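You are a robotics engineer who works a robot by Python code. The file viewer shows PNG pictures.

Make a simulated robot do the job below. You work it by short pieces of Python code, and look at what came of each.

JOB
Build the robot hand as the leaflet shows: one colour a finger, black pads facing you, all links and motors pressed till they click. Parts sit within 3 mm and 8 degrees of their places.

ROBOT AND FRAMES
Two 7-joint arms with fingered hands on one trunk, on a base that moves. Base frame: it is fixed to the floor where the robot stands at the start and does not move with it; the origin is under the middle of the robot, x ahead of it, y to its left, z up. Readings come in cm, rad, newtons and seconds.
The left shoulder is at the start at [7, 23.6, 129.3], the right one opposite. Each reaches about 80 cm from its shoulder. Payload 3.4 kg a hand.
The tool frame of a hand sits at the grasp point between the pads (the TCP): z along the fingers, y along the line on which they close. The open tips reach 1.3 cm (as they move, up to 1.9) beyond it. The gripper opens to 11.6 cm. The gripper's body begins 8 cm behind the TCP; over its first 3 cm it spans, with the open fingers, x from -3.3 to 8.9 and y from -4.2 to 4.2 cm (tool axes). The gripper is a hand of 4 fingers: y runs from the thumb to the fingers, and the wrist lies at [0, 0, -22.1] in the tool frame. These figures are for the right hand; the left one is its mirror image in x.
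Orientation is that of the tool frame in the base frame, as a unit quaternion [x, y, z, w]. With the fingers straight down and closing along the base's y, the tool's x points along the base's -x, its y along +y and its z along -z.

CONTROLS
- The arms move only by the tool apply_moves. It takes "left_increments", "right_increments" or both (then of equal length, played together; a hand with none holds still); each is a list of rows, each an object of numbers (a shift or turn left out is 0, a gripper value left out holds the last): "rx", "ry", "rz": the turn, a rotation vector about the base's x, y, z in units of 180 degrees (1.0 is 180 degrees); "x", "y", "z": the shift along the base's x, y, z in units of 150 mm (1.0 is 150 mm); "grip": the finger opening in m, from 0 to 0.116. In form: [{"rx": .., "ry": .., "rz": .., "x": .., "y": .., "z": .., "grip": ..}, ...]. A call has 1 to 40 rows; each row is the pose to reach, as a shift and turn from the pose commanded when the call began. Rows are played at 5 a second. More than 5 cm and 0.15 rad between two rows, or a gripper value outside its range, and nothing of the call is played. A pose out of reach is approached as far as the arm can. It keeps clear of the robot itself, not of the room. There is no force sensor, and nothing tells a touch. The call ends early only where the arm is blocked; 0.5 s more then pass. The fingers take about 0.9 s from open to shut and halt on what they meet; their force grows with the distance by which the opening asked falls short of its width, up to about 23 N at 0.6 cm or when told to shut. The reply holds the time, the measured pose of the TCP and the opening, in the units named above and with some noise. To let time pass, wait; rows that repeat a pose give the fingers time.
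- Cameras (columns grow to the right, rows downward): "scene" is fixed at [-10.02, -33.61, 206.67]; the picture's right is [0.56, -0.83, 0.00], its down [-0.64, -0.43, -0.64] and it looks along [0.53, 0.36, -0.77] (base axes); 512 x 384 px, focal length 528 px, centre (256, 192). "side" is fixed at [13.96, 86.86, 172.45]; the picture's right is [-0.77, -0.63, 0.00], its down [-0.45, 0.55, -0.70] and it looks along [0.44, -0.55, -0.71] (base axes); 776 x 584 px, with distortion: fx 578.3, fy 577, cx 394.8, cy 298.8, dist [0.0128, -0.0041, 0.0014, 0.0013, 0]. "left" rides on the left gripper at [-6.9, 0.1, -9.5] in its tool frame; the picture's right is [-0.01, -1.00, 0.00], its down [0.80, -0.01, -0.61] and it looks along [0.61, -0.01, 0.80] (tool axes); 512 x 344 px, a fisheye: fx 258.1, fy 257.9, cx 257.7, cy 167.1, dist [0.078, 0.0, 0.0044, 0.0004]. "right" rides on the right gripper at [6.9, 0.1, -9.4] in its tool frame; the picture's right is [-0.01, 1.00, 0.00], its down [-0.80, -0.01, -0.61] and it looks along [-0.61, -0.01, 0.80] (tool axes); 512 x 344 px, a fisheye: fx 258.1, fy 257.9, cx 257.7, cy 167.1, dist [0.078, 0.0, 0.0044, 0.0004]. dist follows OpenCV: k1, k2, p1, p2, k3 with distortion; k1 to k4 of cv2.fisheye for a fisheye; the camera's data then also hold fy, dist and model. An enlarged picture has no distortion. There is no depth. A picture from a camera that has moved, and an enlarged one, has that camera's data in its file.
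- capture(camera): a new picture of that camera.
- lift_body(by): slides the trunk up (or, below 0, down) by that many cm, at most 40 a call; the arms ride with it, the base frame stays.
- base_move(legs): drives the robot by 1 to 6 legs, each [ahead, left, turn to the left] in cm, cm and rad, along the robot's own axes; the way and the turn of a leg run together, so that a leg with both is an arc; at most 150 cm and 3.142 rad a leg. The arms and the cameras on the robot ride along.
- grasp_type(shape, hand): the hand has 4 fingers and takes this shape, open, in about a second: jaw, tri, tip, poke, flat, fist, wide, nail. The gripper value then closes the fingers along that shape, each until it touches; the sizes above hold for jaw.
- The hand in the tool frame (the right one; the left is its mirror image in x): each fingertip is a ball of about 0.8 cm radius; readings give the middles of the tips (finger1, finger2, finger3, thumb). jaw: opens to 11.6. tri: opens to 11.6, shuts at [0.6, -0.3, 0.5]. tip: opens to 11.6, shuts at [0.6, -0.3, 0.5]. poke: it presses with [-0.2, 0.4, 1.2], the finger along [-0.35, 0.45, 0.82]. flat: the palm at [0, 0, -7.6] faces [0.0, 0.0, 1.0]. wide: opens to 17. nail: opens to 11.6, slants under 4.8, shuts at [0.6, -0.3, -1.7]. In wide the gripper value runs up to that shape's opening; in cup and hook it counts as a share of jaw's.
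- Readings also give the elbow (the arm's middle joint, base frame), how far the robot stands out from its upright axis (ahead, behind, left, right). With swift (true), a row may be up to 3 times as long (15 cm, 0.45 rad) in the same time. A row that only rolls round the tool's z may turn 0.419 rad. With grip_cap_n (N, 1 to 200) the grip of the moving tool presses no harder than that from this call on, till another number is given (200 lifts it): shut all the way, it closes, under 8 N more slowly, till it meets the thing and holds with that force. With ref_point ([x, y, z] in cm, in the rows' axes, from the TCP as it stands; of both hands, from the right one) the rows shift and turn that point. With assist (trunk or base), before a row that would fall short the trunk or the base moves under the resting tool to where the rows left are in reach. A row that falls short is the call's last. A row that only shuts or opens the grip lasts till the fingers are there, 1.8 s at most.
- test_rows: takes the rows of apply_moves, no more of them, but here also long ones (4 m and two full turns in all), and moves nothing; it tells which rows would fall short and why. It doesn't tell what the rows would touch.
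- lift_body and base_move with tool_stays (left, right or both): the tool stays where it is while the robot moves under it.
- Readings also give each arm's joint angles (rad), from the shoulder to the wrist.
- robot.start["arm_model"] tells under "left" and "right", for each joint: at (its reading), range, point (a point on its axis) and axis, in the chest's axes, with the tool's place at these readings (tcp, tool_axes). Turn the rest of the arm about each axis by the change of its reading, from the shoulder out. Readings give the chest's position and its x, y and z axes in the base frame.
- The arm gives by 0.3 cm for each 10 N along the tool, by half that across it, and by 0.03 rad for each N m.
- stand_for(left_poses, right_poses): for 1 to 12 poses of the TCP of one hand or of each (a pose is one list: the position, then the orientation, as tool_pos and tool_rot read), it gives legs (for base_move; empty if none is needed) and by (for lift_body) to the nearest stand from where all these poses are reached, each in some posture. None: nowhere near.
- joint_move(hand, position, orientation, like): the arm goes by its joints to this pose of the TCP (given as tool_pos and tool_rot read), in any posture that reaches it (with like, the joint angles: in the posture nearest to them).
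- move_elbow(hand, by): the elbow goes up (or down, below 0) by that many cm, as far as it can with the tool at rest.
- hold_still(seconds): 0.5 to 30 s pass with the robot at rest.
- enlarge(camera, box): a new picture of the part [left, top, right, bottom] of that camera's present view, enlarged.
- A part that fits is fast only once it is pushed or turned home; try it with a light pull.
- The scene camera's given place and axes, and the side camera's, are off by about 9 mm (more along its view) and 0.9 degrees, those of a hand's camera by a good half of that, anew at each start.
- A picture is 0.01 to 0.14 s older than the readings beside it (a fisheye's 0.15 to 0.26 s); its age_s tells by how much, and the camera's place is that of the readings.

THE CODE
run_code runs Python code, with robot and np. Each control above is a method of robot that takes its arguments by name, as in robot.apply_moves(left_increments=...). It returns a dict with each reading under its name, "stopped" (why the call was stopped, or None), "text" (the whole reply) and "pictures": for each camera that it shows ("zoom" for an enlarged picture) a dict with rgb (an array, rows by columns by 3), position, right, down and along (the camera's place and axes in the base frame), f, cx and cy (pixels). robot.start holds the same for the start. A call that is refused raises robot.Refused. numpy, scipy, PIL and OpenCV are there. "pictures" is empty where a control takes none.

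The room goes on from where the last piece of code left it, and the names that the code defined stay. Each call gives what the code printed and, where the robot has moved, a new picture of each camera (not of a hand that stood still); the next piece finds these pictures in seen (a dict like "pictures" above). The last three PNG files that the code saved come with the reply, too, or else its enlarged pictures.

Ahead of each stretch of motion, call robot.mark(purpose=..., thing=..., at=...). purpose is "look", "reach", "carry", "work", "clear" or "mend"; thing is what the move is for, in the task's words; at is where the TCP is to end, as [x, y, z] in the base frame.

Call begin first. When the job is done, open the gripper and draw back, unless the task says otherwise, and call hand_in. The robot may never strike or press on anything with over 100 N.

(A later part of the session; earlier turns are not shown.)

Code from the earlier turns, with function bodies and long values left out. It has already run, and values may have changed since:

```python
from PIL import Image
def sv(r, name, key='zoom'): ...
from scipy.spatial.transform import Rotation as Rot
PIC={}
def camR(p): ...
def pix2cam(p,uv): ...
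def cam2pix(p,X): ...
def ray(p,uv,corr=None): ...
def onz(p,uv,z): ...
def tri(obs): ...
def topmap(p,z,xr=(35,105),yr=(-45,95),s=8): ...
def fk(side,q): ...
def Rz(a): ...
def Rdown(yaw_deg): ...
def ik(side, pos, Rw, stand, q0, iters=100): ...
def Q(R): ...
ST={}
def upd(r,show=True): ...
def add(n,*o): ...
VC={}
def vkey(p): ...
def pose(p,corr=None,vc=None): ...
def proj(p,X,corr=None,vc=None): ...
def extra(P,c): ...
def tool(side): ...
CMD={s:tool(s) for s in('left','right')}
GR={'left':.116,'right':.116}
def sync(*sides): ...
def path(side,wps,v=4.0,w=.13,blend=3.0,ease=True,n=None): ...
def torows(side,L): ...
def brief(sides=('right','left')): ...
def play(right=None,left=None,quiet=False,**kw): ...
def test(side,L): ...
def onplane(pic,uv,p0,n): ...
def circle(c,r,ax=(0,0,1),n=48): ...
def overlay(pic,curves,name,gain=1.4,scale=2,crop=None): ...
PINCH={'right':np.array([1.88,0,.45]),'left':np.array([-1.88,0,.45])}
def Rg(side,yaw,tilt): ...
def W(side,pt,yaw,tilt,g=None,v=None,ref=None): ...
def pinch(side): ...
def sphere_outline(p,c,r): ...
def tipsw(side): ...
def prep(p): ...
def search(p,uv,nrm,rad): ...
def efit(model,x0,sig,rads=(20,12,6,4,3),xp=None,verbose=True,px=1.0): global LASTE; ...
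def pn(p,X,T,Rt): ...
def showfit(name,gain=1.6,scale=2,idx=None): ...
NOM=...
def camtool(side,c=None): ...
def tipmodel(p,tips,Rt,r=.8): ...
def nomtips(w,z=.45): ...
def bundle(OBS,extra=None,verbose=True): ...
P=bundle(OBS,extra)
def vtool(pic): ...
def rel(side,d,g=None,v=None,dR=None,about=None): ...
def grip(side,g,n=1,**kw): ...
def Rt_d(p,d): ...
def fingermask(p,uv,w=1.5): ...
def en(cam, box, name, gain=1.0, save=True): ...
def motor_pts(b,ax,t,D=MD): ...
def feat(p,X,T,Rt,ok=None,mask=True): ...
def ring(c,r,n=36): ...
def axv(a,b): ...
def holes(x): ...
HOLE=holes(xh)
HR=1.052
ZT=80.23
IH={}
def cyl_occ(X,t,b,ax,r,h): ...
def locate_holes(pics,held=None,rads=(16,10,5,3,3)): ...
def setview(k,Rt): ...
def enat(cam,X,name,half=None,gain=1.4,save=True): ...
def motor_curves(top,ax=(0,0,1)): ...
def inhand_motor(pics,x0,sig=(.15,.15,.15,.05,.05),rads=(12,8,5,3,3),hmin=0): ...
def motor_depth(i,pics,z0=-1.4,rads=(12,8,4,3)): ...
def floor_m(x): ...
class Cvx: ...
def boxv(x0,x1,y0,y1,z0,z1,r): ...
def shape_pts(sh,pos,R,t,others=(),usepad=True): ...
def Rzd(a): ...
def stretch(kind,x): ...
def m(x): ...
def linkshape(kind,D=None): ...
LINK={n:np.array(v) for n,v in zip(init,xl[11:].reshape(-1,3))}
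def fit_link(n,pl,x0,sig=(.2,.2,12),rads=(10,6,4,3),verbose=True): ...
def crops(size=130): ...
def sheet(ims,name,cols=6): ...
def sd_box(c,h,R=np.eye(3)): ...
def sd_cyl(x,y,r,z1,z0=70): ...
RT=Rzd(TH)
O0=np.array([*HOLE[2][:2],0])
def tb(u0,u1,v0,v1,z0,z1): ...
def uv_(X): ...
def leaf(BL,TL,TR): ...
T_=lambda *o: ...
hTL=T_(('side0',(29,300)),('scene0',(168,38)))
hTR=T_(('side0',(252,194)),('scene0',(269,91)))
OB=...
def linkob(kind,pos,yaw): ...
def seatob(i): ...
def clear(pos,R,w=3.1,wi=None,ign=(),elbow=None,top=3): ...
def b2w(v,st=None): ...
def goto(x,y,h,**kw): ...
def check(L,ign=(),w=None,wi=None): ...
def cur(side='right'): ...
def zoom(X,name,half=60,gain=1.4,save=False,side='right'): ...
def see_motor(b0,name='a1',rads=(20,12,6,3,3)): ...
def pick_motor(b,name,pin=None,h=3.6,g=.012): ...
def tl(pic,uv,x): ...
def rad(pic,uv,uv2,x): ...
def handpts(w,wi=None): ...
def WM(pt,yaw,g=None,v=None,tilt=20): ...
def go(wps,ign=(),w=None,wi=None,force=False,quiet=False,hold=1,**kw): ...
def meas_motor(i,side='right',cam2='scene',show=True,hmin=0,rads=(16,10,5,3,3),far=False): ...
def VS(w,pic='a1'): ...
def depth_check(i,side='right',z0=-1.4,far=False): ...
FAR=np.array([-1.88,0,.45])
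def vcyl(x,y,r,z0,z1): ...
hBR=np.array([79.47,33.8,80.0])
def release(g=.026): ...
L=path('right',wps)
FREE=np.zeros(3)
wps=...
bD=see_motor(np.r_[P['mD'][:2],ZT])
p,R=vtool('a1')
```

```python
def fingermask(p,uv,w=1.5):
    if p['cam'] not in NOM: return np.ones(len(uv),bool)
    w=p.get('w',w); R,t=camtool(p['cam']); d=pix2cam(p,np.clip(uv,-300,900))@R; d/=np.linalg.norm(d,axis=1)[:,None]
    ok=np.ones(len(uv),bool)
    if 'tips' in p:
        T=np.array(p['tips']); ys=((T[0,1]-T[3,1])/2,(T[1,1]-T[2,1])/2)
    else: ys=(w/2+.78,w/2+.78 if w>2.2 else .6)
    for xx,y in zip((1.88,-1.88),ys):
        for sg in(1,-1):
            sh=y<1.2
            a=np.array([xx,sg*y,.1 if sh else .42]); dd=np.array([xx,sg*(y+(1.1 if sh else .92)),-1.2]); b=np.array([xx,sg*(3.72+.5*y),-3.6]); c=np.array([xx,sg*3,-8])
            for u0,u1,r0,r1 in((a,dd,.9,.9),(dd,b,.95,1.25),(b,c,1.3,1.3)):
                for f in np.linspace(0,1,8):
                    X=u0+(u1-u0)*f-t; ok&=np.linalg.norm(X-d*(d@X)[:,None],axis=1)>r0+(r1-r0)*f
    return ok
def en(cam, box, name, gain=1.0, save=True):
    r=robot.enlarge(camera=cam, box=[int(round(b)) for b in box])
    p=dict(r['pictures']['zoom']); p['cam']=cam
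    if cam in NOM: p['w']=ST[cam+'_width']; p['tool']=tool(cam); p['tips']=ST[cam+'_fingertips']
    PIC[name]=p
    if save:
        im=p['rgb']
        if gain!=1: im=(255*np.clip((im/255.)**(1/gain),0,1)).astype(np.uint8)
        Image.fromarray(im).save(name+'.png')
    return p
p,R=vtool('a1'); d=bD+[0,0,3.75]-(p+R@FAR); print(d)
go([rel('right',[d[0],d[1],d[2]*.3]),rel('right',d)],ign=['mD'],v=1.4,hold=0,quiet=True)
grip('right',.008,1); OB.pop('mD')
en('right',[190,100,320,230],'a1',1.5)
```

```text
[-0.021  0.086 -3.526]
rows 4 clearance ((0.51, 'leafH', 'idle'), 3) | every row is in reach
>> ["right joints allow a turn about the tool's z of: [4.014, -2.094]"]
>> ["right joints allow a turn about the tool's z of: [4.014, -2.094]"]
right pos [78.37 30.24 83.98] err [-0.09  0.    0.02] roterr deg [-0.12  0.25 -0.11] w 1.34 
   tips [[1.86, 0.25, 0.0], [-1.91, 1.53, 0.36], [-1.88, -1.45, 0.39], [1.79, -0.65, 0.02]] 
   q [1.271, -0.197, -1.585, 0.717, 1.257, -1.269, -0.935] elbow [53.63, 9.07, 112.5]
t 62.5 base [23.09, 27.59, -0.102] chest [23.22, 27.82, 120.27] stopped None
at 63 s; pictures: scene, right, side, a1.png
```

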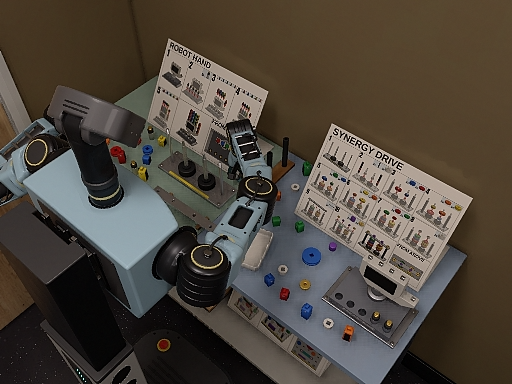

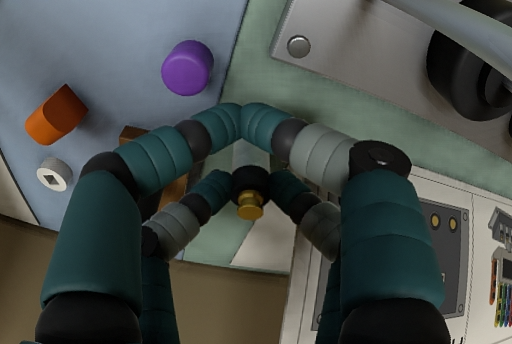

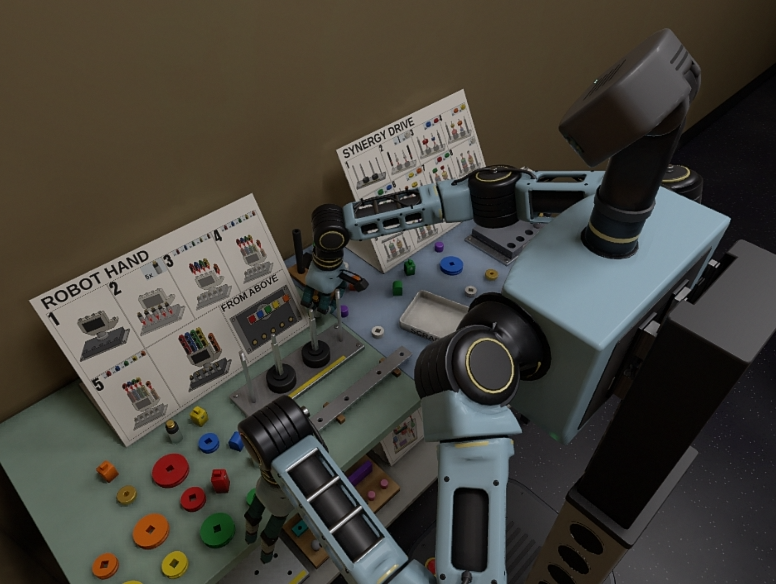

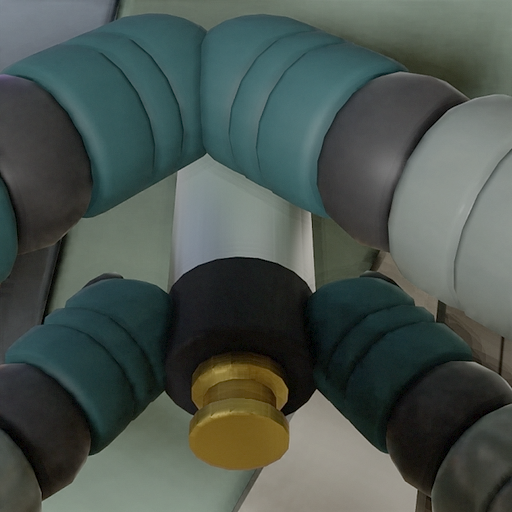

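```python
ax=Rg('right',13,8).T@[0,0,1.]; IH['right']=(FAR-3.75*ax,ax)
IH['right']=inhand_motor(['a1'],IH['right'],sig=(.1,.15,.1,.02,.02),rads=(12,8,5,3)); b,ax=IH['right']; print(b+3.75*ax,Rg('right',13,8)@ax)
def WM(pt,yaw,g=None,v=None,tilt=20):
    b,ax=IH['right']; R=Rg('right',yaw,tilt); a=R@ax; c=np.cross(a,[0,0,1.]); n=np.linalg.norm(c)
    if n>1e-9: R=Rot.from_rotvec(c/n*np.arcsin(n)).as_matrix()@R
    return (np.array(pt,float)-R@b,R,g,v)
ax=Rg('right',13,8).T@[0,0,1.]; IH['right']=(b+3.75*IH['right'][1]-3.75*ax,ax)
robot.mark(purpose='carry',thing='motor 3',at=[57,-19.5,85.5])
tgt=HOLE[2]+[0,0,.55]
go([rel('right',[-.1,-.2,9.5],v=2.2),WM([76,21,91],13,tilt=8,v=3),WM([62,-5,88],-25,tilt=8),WM(tgt+[-.3,2.5,2.2],-50,tilt=8),WM(tgt+[0,0,1.0],-50,tilt=8,v=2),WM(tgt,-50,tilt=8,v=1)],w=0,wi=1.5)
e=meas_motor(2,cam2='side',far=True)
```

```text
fit n 57 inl 57 rms 0.31 x [-0.116  0.029 -0.126  0.006  0.003] sd [0.029 0.007 0.034 0.004 0.018]
[-1.996  0.03   0.324] [0.002 0.006 1.   ]
rows 23 clearance ((1.17, 'leafH', 'idle'), 0) | every row is in reach
>> ["right joints allow a turn about the tool's z of: [3.316, -2.618]"]
right pos [ 57.07 -19.5   87.51] err [ 0.03 -0.11  0.06] roterr deg [ 0.01 -0.11 -0.04] w 1.34 
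   tips [[1.86, 0.25, 0.0], [-1.91, 1.53, 0.36], [-1.88, -1.45, 0.39], [1.79, -0.65, 0.02]] 
   q [1.161, 1.587, -1.524, 2.002, 1.278, -1.194, -0.304] elbow [27.3, -24.23, 119.9]
t 68.2 base [23.09, 27.59, -0.102] chest [23.11, 27.56, 120.62] stopped None
fit n 58 inl 58 rms 0.22 x [-0.113 -0.004  0.032  0.001  0.001] sd [0.034 0.007 0.046 0.004 0.032]
fit n 146 inl 146 rms 0.74 x [ 0.001 -0.001 -0.002  0.088  0.031 -0.093] sd [0.001 0.001 0.001 0.027 0.026 0.036]
bottom-hole [ 0.218 -0.153  0.472] axis [ 0.    -0.002  1.   ] grip pt [-2.088  0.026  0.505] vis-reading [ 0.118  0.044 -0.125] vis-cmd [ 0.153 -0.064 -0.061]
at 68 s; pictures: scene, right, side, o1.png
```

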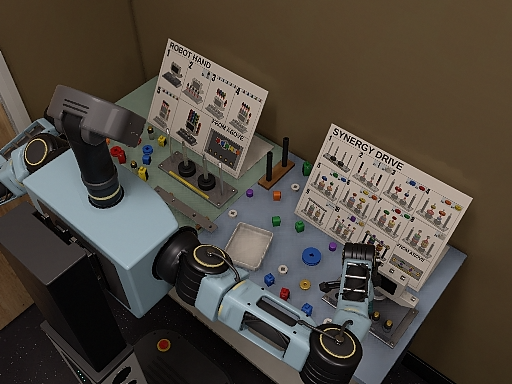

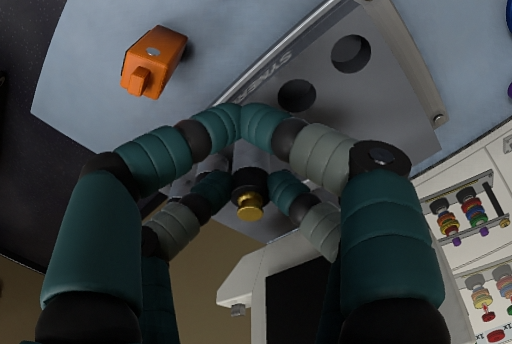

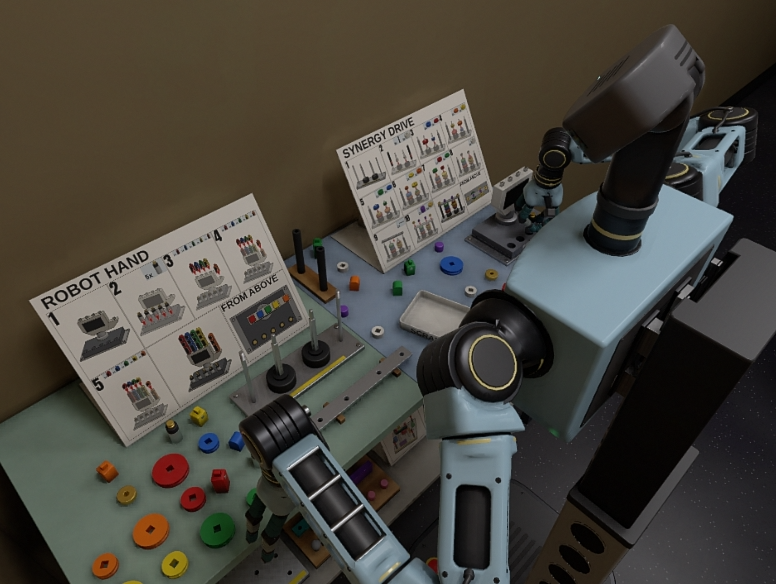

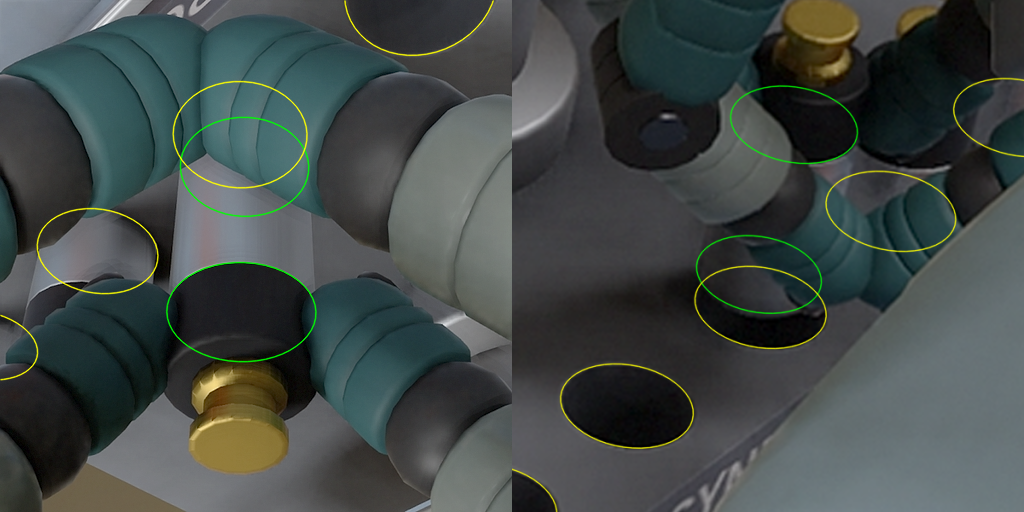

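```python
p,R=vtool('a1'); b,ax=IH['right']
cv=motor_curves(p+R@(b+5.14*ax),R@ax)+[(circle(h,HR),(255,255,0)) for h in HOLE]+sum([motor_curves(HOLE[i]+[0,0,5.14-1.4])[:1] for i in(3,4)],[])
enat('scene',HOLE[2]+[0,0,2],'a4',save=False)
overlay('a3',cv,'o1',crop=(288,152,508,372),scale=4); overlay('a4',cv,'o2',crop=(106,62,406,322),scale=3)
```

```text
at 68 s; pictures: o1.png, o2.png
```

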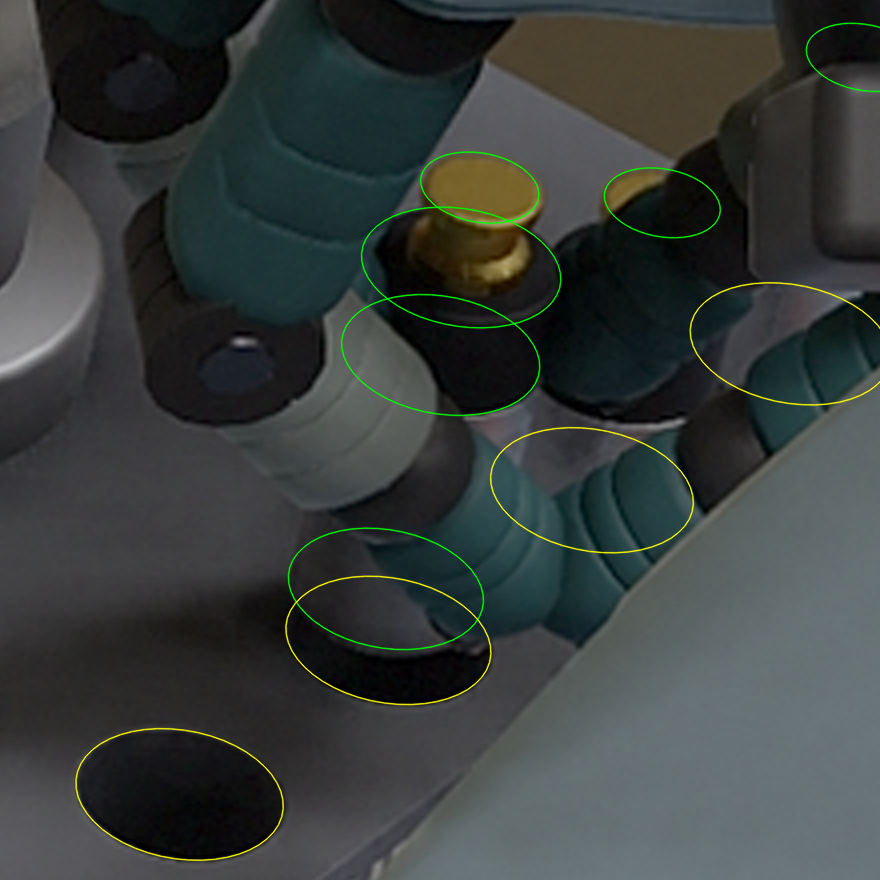

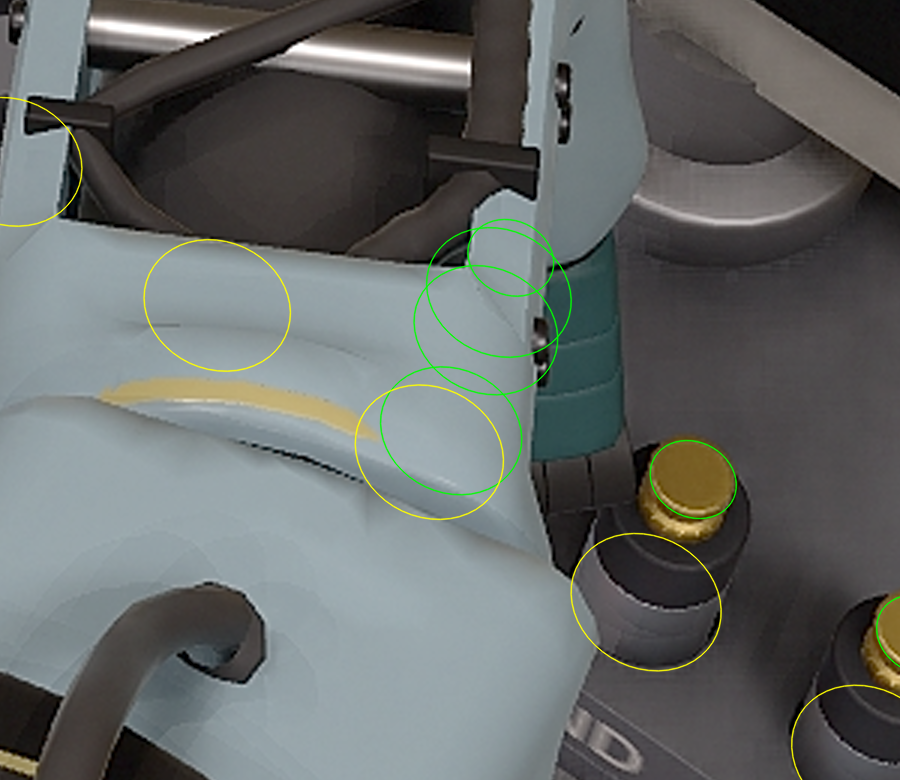

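```python
go([rel('right',[-.19,.12,-.33])],w=0,wi=1.5,n=1,quiet=True)
e=meas_motor(2,cam2='side',far=True)
p,R=vtool('a1'); b,ax=IH['right']
cv=motor_curves(p+R@(b+5.14*ax),R@ax)+[(circle(h,HR),(255,255,0)) for h in HOLE]
overlay('a3',cv,'o2',crop=(288,152,508,372),scale=4,gain=2)
```

```text
rows 2 clearance ((1.47, 'seat3', 'idle'), 0) | every row is in reach
>> ["right joints allow a turn about the tool's z of: [3.316, -2.618]"]
fit n 58 inl 58 rms 0.18 x [-0.007 -0.     0.009 -0.     0.004] sd [0.033 0.007 0.045 0.004 0.032]
fit n 119 inl 115 rms 0.67 x [ 0.    -0.    -0.001  0.148 -0.076 -0.028] sd [0.001 0.001 0.001 0.029 0.026 0.045]
bottom-hole [ 0.01  -0.032  0.354] axis [ 0.001 -0.004  1.   ] grip pt [-2.095  0.026  0.514] vis-reading [-0.024  0.015  0.081] vis-cmd [ 0.131 -0.063  0.154]
at 69 s; pictures: scene, side, o1.png, o2.png
```

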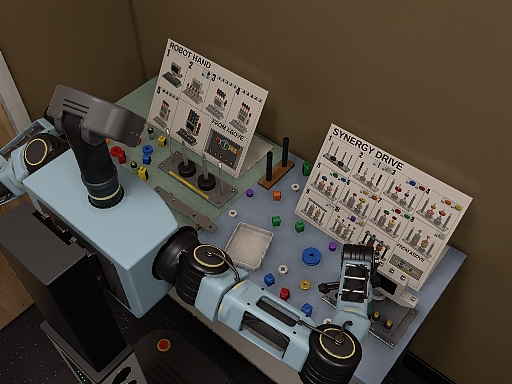

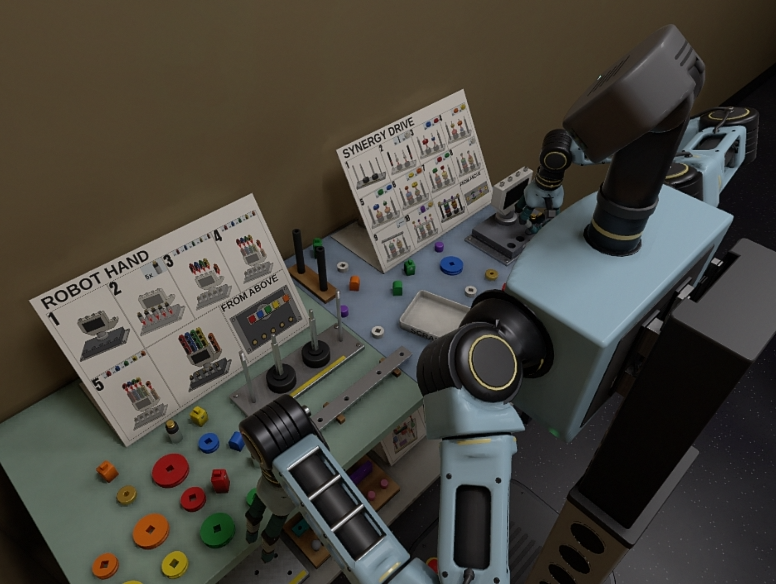

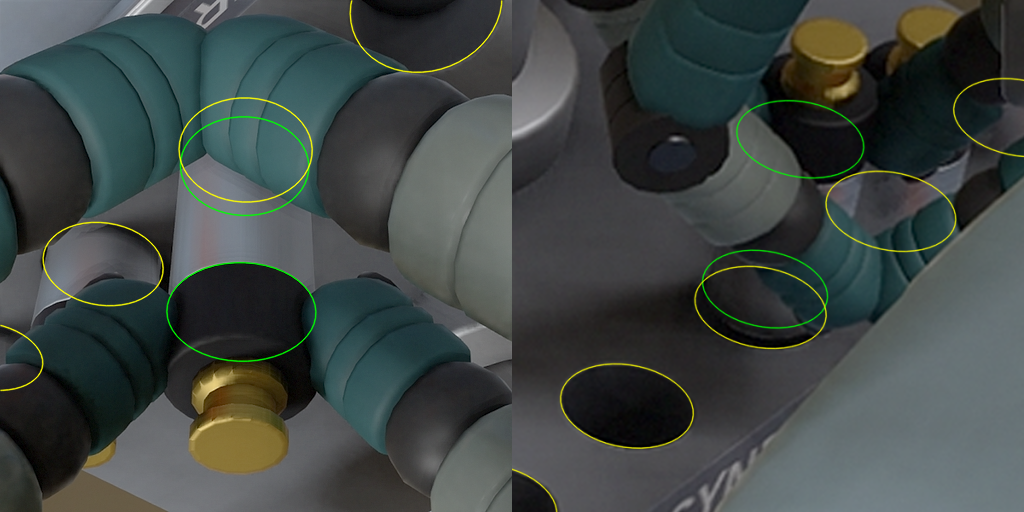

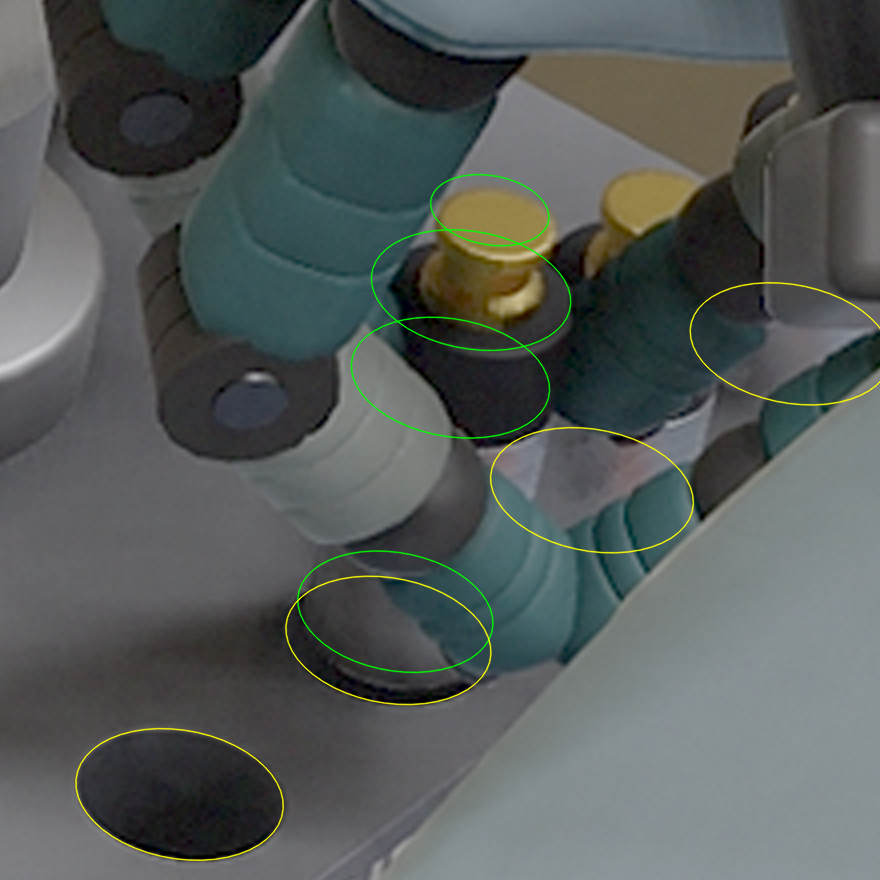

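```python
robot.mark(purpose='work',thing='motor 3',at=[57,-19.5,85.5])
go([rel('right',[.04,.05,-.15]),rel('right',[.04,.05,-.85])],w=0,wi=1.5,v=.35,ease=False,quiet=True,hold=1)
e=meas_motor(2,cam2='side',far=True)
```

```text
rows 4 clearance ((1.24, 'seat3', 'idle'), 2) | every row is in reach
>> ["right joints allow a turn about the tool's z of: [3.142, -2.618]"]
fit n 57 inl 56 rms 0.26 x [-0.015 -0.     0.013 -0.003 -0.006] sd [0.034 0.007 0.046 0.005 0.033]
fit n 102 inl 102 rms 0.57 x [ 0.    -0.    -0.001  0.056 -0.008  0.101] sd [0.001 0.001 0.001 0.027 0.024 0.043]
bottom-hole [-0.038  0.05  -0.531] axis [-0.007 -0.001  1.   ] grip pt [-2.111  0.026  0.527] vis-reading [0.058 0.008 0.065] vis-cmd [ 0.003 -0.01   0.128]
at 70 s; pictures: scene, right, side, o1.png
```

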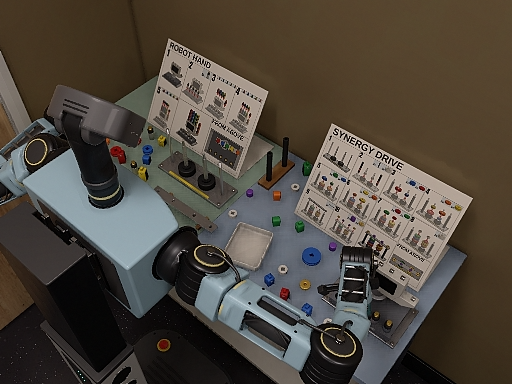

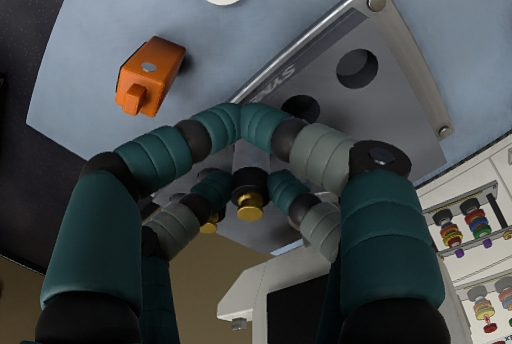

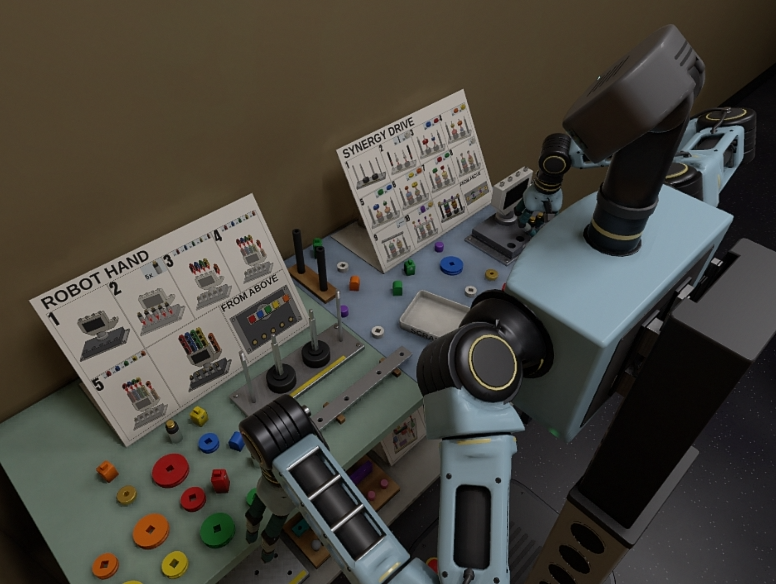

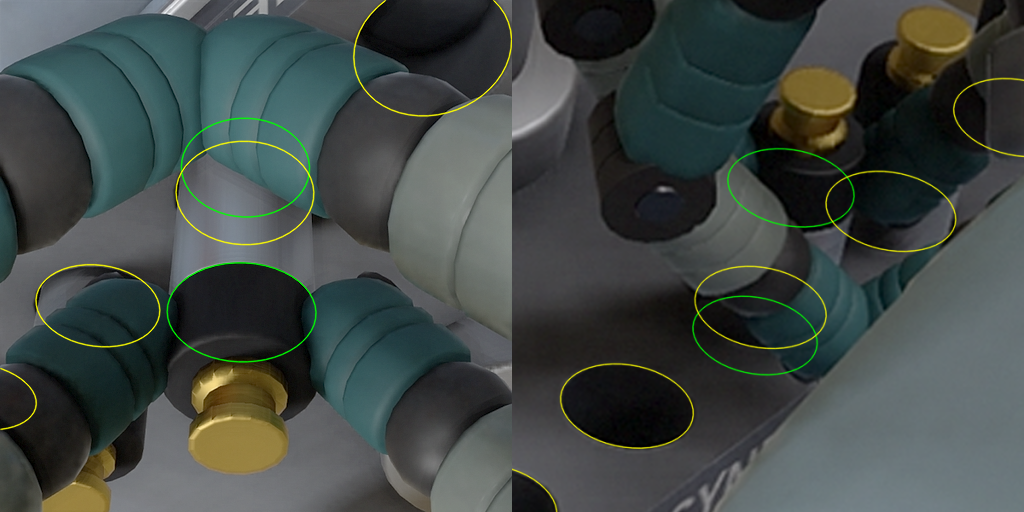

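```python
FREE=np.array([0.05,-.03,.04])
play(right=path('right',[rel('right',[0.02,-0.03,-1.72],0.0)],v=.45,ease=False)+[],quiet=True)
def gear_depth(idx,cam='side'):
    q=enat(cam,HOLE[idx[0]]+[0,0,2],'a3',save=False); out=[]
    for i in idx:
        def m(x):
            Rt=pose(q); X,T=motor_pts(HOLE[i]+[x[1],x[2],x[0]],axv(0,0),Rt[1]); ok=np.zeros(len(X),bool); ok[50:71]=True; return [feat(q,X,T,Rt,ok)]
        out.append(efit(m,[-1.4,0,0],[.3,.01,.01],rads=(8,4,3),verbose=False)[0])
    print(cam,'gear depths',np.array(out)); return out
z,dz=depth_check(2,far=True); gear_depth([2,3,4])
```

```text
>> ["right joints allow a turn about the tool's z of: [3.142, -2.618]"]
fit n 120 inl 120 rms 0.52 x [ 0.001 -0.    -0.001  0.015 -0.134 -0.159] sd [0.001 0.001 0.001 0.025 0.021 0.034]
fit n 44 inl 44 rms 0.22 x [ 0.006  0.002 -1.375  0.004  0.001] sd [0.016 0.017 0.023 0.005 0.006]
depth -1.375 pinch above bottom [-0.163  0.169  3.444] give 0.73
side gear depths [-1.426 -1.309 -1.244]
at 74 s; pictures: scene, right, side, o1.png
```

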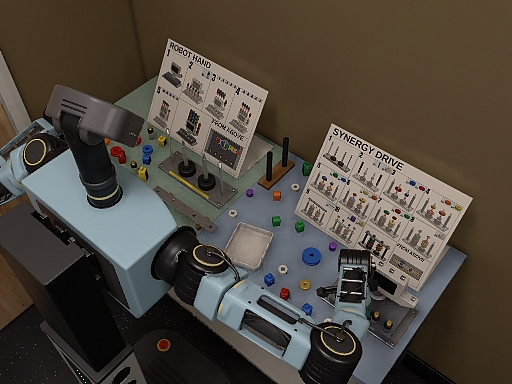

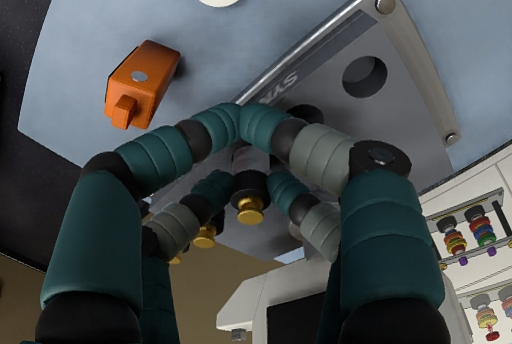

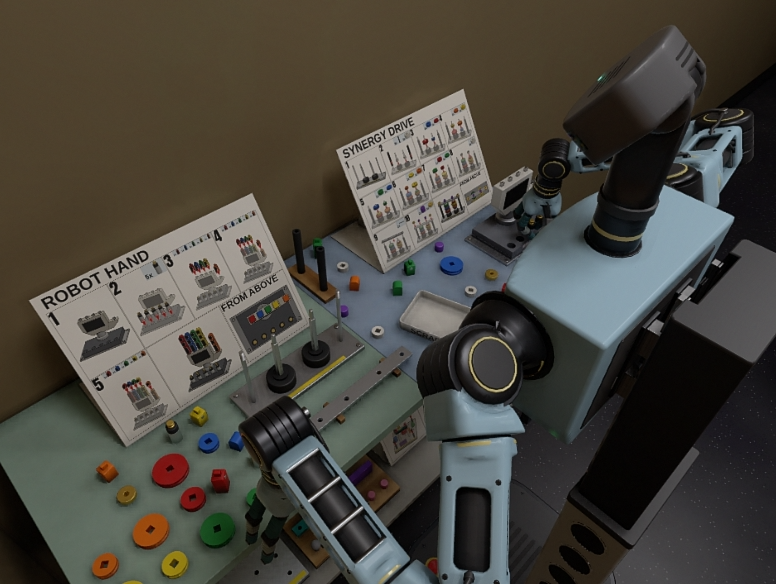

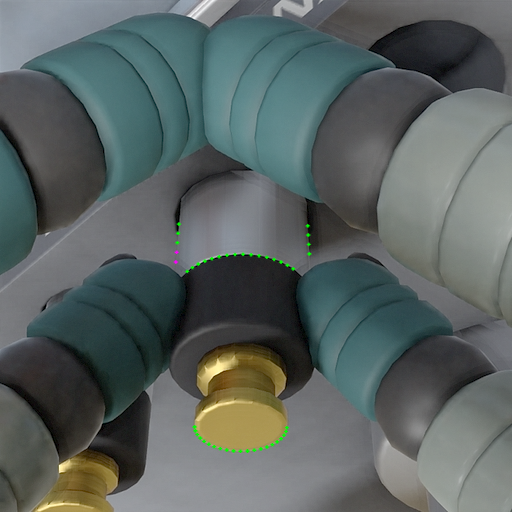

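```python
play(right=path('right',[rel('right',[0,0,dz+.26])],n=3,ease=False),quiet=True)
z,dz=depth_check(2,far=True)
enat('scene',HOLE[3]+[0,0,2],'a4',save=False); enat('side',HOLE[3]+[0,0,2],'a3',save=False)
cv=[(circle(h,HR),(255,255,0)) for h in HOLE]+sum([motor_curves(HOLE[i]+[0,0,5.16-1.4])[0:3:2] for i in(2,3,4)],[])
overlay('a3',cv,'o2',crop=(288,172,508,372),scale=4); overlay('a4',cv,'o3',crop=(156,92,376,292),scale=4)
```

```text
>> ["right joints allow a turn about the tool's z of: [3.142, -2.618]"]
fit n 120 inl 120 rms 0.47 x [ 0.     0.    -0.     0.054 -0.124 -0.269] sd [0.001 0.001 0.001 0.025 0.021 0.035]
fit n 49 inl 49 rms 0.28 x [ 0.004  0.001 -1.362  0.002  0.001] sd [0.015 0.017 0.025 0.005 0.007]
depth -1.362 pinch above bottom [-0.143  0.184  3.585] give -0.07
at 81 s; pictures: scene, side, o1.png, o2.png, o3.png
```

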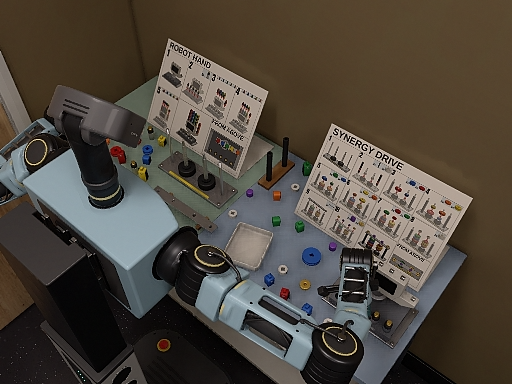

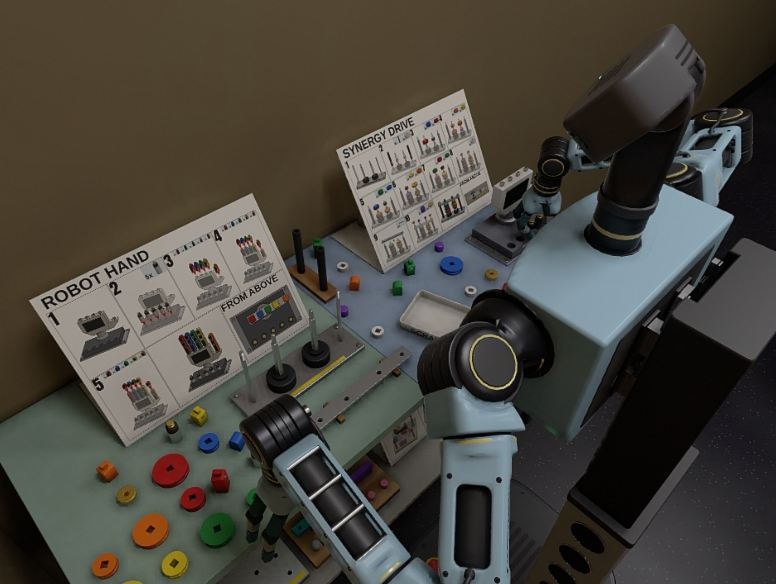

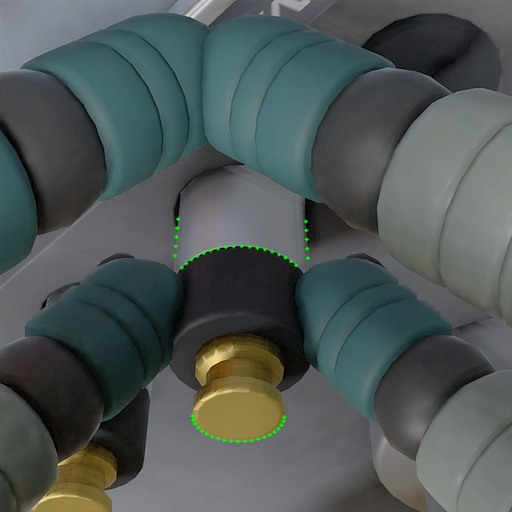

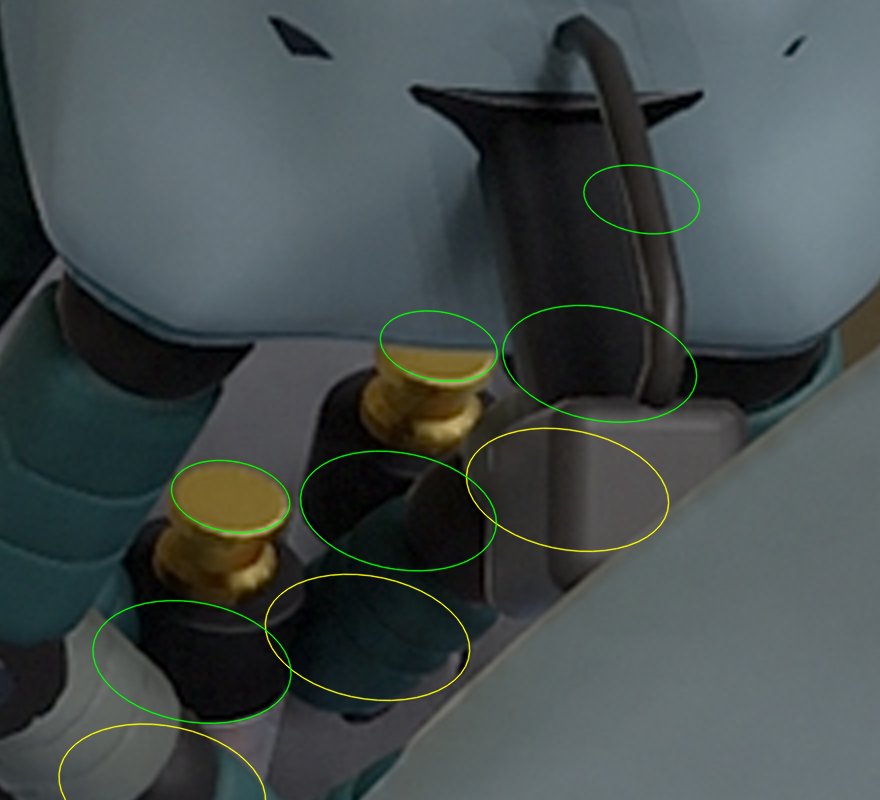

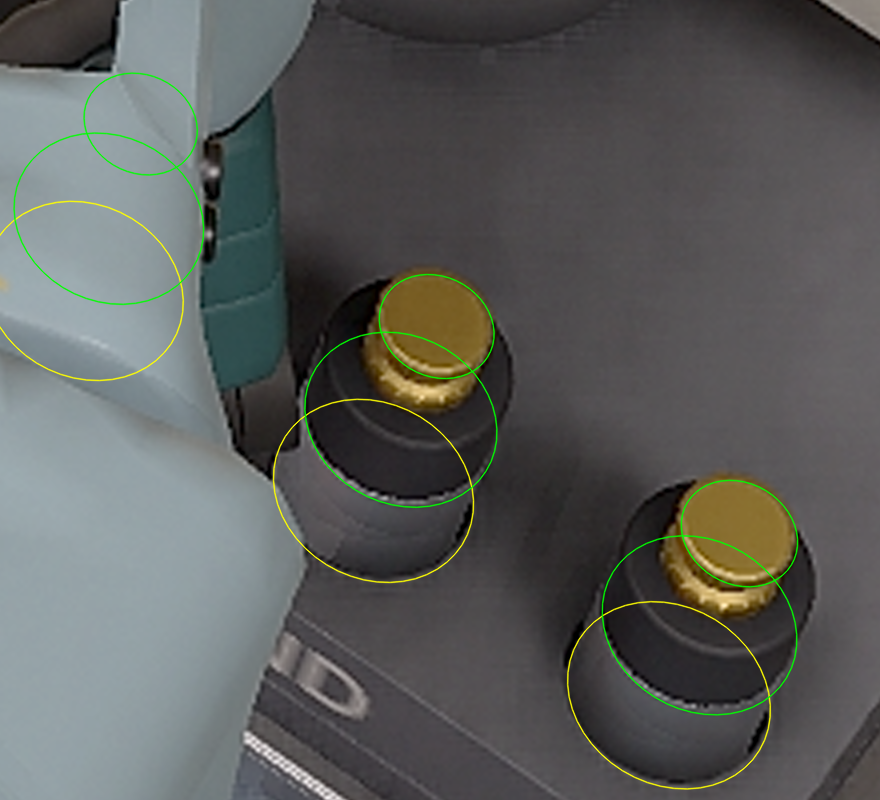

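```python
FILLED=[2,3,4]; seatob(2)
fl=[onz(PIC['left0'],uv,0) for uv in [(116,5),(120,60),(124,100)]]; print([uv_(f) for f in fl])
for z in (80,95,105,115): print(z,[proj(PIC['scene0'],O0+RT@[u,123.5,z])[0] for u in(-20,-28,-35)])
q=en('left',[0,0,250,344],'a5',1.8)
print(onz(q,(280,60),0))
```

```text
[array([-26.595, 124.394,   0.   ]), array([-53.515, 125.025,   0.   ]), array([-75.596, 125.925,   0.   ])]
80 [array([ 19.712, 144.035]), array([ -1.077, 157.128]), array([-20.05 , 169.077])]
95 [array([  3.574, 110.474]), array([-19.068, 123.681]), array([-39.794, 135.77 ])]
105 [array([-8.478, 85.413]), array([-32.54 ,  98.637]), array([-54.615, 110.769])]
115 [array([-21.747,  57.821]), array([-47.409,  70.997]), array([-71.008,  83.115])]
[ 59.66  122.924   0.   ]
at 83 s; pictures: a5.png
```

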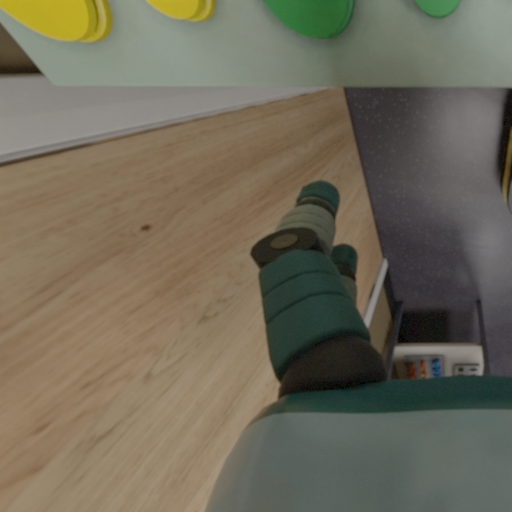

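```python
robot.mark(purpose='clear',thing='motor 3',at=[54,-12,100])
release(.027)
go([rel('right',[0,0,3.5],g=.027,v=1.8),W('right',[53,-12,99.5],-15,16,.031)],ign=['seat2'],hold=0,quiet=True)
robot.mark(purpose='reach',thing='motor 4',at=[63.5,64,85])
goto(22,42,0.5); brief(('right',))
```

```text
>> ["right joints allow a turn about the tool's z of: [3.142, -2.618]"]
rows 8 clearance ((1.08, 'seat3', 'idle'), 0) | every row is in reach
>> ["right joints allow a turn about the tool's z of: [3.665, -2.094]"]
base [22.07, 42.29, 0.491] t 88.8 None right [70.71, 26.4, 100.66]
right pos [ 70.71  26.4  100.66] err [0. 0. 0.] roterr deg [0. 0. 0.] w 3.06 
   tips [[1.93, 2.35, 0.47], [-1.88, 2.3, 0.45], [-1.88, -2.39, 0.49], [1.75, -2.27, 0.52]] 
   q [1.395, 1.833, -1.342, 2.436, 1.447, -1.375, -0.782] elbow [48.58, -1.22, 121.76]
t 88.8 base [22.07, 42.29, 0.491] chest [22.03, 41.93, 120.18] stopped None
at 89 s; pictures: scene, right, left, side
```

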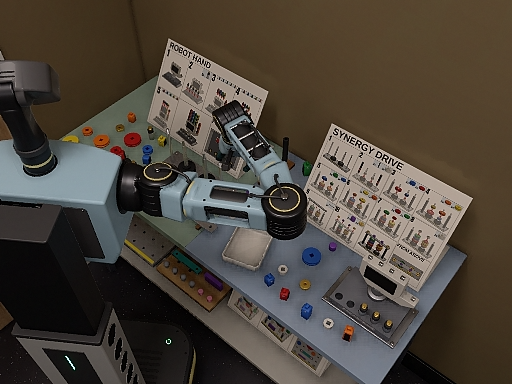

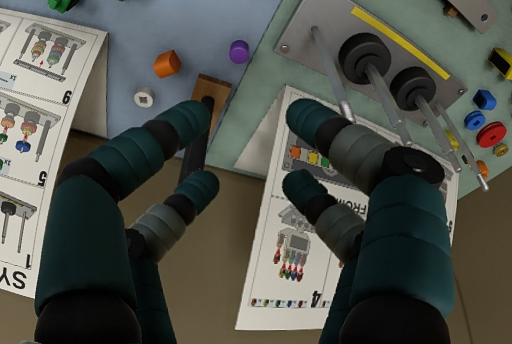

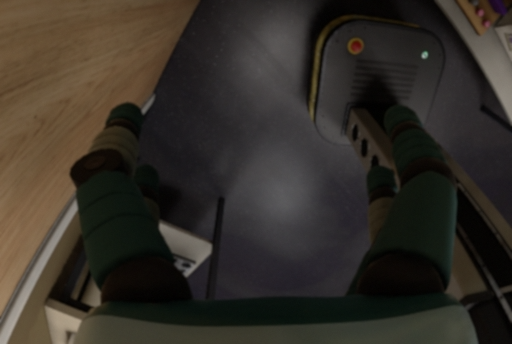

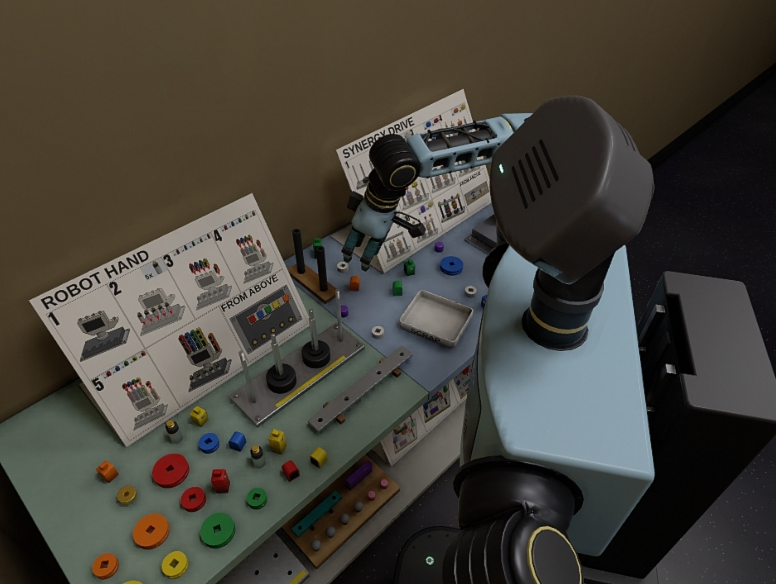

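```python
def see_motor(b0,name='a1',rads=(24,14,6,3,3)):
    zoom(b0+[0,0,2.8],name,65); VC.pop(vkey(PIC[name]),None)
    def m(x):
        Rt=pose(PIC[name]); return [feat(PIC[name],*motor_pts(x[:3],axv(0,0),Rt[1]),Rt)]
    x=efit(m,b0,[.3,.3,.1],rads=rads,px=1.2); showfit('o1',scale=1); return x
go([W('right',[62,42,99],40,20,.031),W('right',[62.6,61,92],72,20,.031),W('right',[*P['mB'][:2],87.4],72,20,.031,v=2)],hold=2)
bB=see_motor(np.r_[P['mB'][:2],ZT]); p,R=vtool('a1'); print(p+R@PINCH['right'])
en('right',[0,0,512,344],'g1',save=False)
```

```text
rows 16 clearance ((1.6, 'mB', 'near'), 13) | right hand would fall short: row 3, 4, 5, 6 (row 3: joint 4 at its end (1 is at the shoulder); short by 3.6 cm and 0.07 rad; another posture of the arm reaches the last pose; with assist the robot looks for a place from which the rows are in reach)
Traceback (most recent call last):
  File "code77", line 7, in <module>
    go([W('right',[62,42,99],40,20,.031),W('right',[62.6,61,92],72,20,.031),W('right',[*P['mB'][:2],87.4],72,20,.031,v=2)],hold=2)
    ~~^^^^^^^^^^^^^^^^^^^^^^^^^^^^^^^^^^^^^^^^^^^^^^^^^^^^^^^^^^^^^^^^^^^^^^^^^^^^^^^^^^^^^^^^^^^^^^^^^^^^^^^^^^^^^^^^^^^^^^^^^^^^
  File "code59", line 4, in go
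    if not ok and not force: raise RuntimeError('path not ok')
                             ^^^^^^^^^^^^^^^^^^^^^^^^^^^^^^^^^
RuntimeError: path not ok
at 89 s; pictures: scene, side
```

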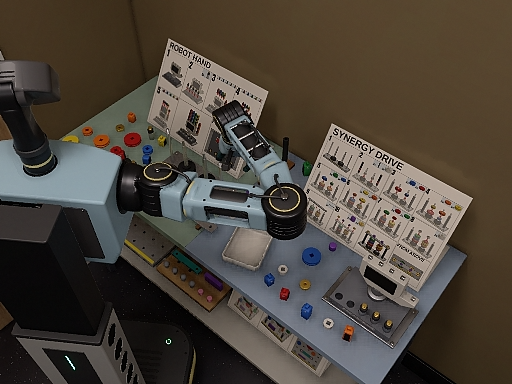

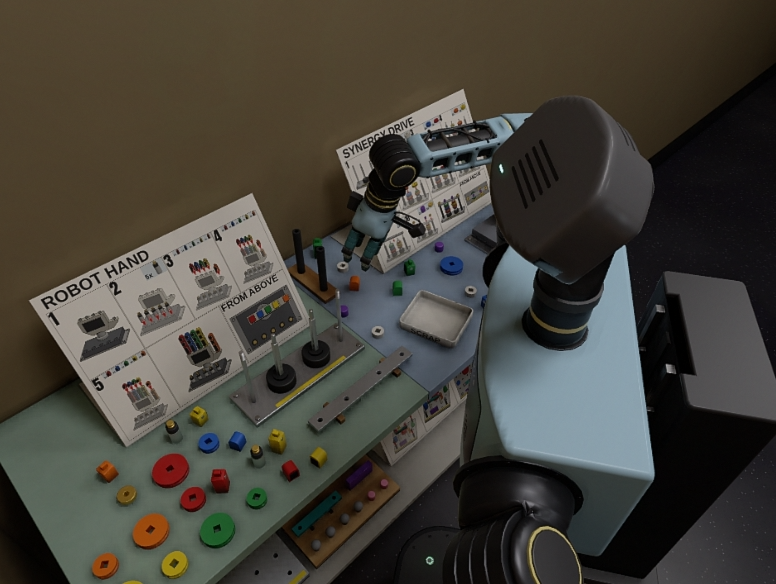

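```python
def shoulder(st=None):
    return b2w([6.9,-23.6,ST['chest position'][2]],st)
def wdist(L): return [round(float(np.linalg.norm(a+b@[0,0,-22.1]-shoulder())),1) for a,b,g in L]
wps=[W('right',[68.5,41,100],35,20,.031),W('right',[63.5,58,98],65,20,.031),W('right',[62.8,62,92],72,20,.031,v=3),W('right',[*P['mB'][:2],87.4],72,20,.031,v=2)]
print(wdist(path('right',wps)))
go(wps,hold=2)
bB=see_motor(np.r_[P['mB'][:2],ZT]); p,R=vtool('a1'); print(p+R@PINCH['right'])
```

```text
[25.6, 25.6, 26.0, 26.9, 27.9, 29.0, 30.4, 32.2, 34.2, 35.9, 37.3, 38.6, 39.3, 39.8, 40.1]
rows 17 clearance ((1.6, 'mB', 'near'), 14) | every row is in reach
>> ["right joints allow a turn about the tool's z of: [4.712, -2.094]"]
right pos [63.33 63.95 88.48] err [-0.03  0.12  0.01] roterr deg [-0.03 -0.48 -0.34] w 3.06 
   tips [[1.93, 2.35, 0.47], [-1.88, 2.3, 0.45], [-1.88, -2.39, 0.49], [1.75, -2.27, 0.52]] 
   q [1.246, 0.501, -1.559, 1.819, 1.054, -1.213, -0.96] elbow [65.62, 26.63, 112.31]
t 93.0 base [22.07, 42.29, 0.491] chest [22.07, 42.41, 120.34] stopped None
fit n 111 inl 111 rms 0.56 x [62.865 62.267 80.176] sd [0.008 0.017 0.031]
[62.791 62.382 87.353]
at 93 s; pictures: scene, right, side, o1.png
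```

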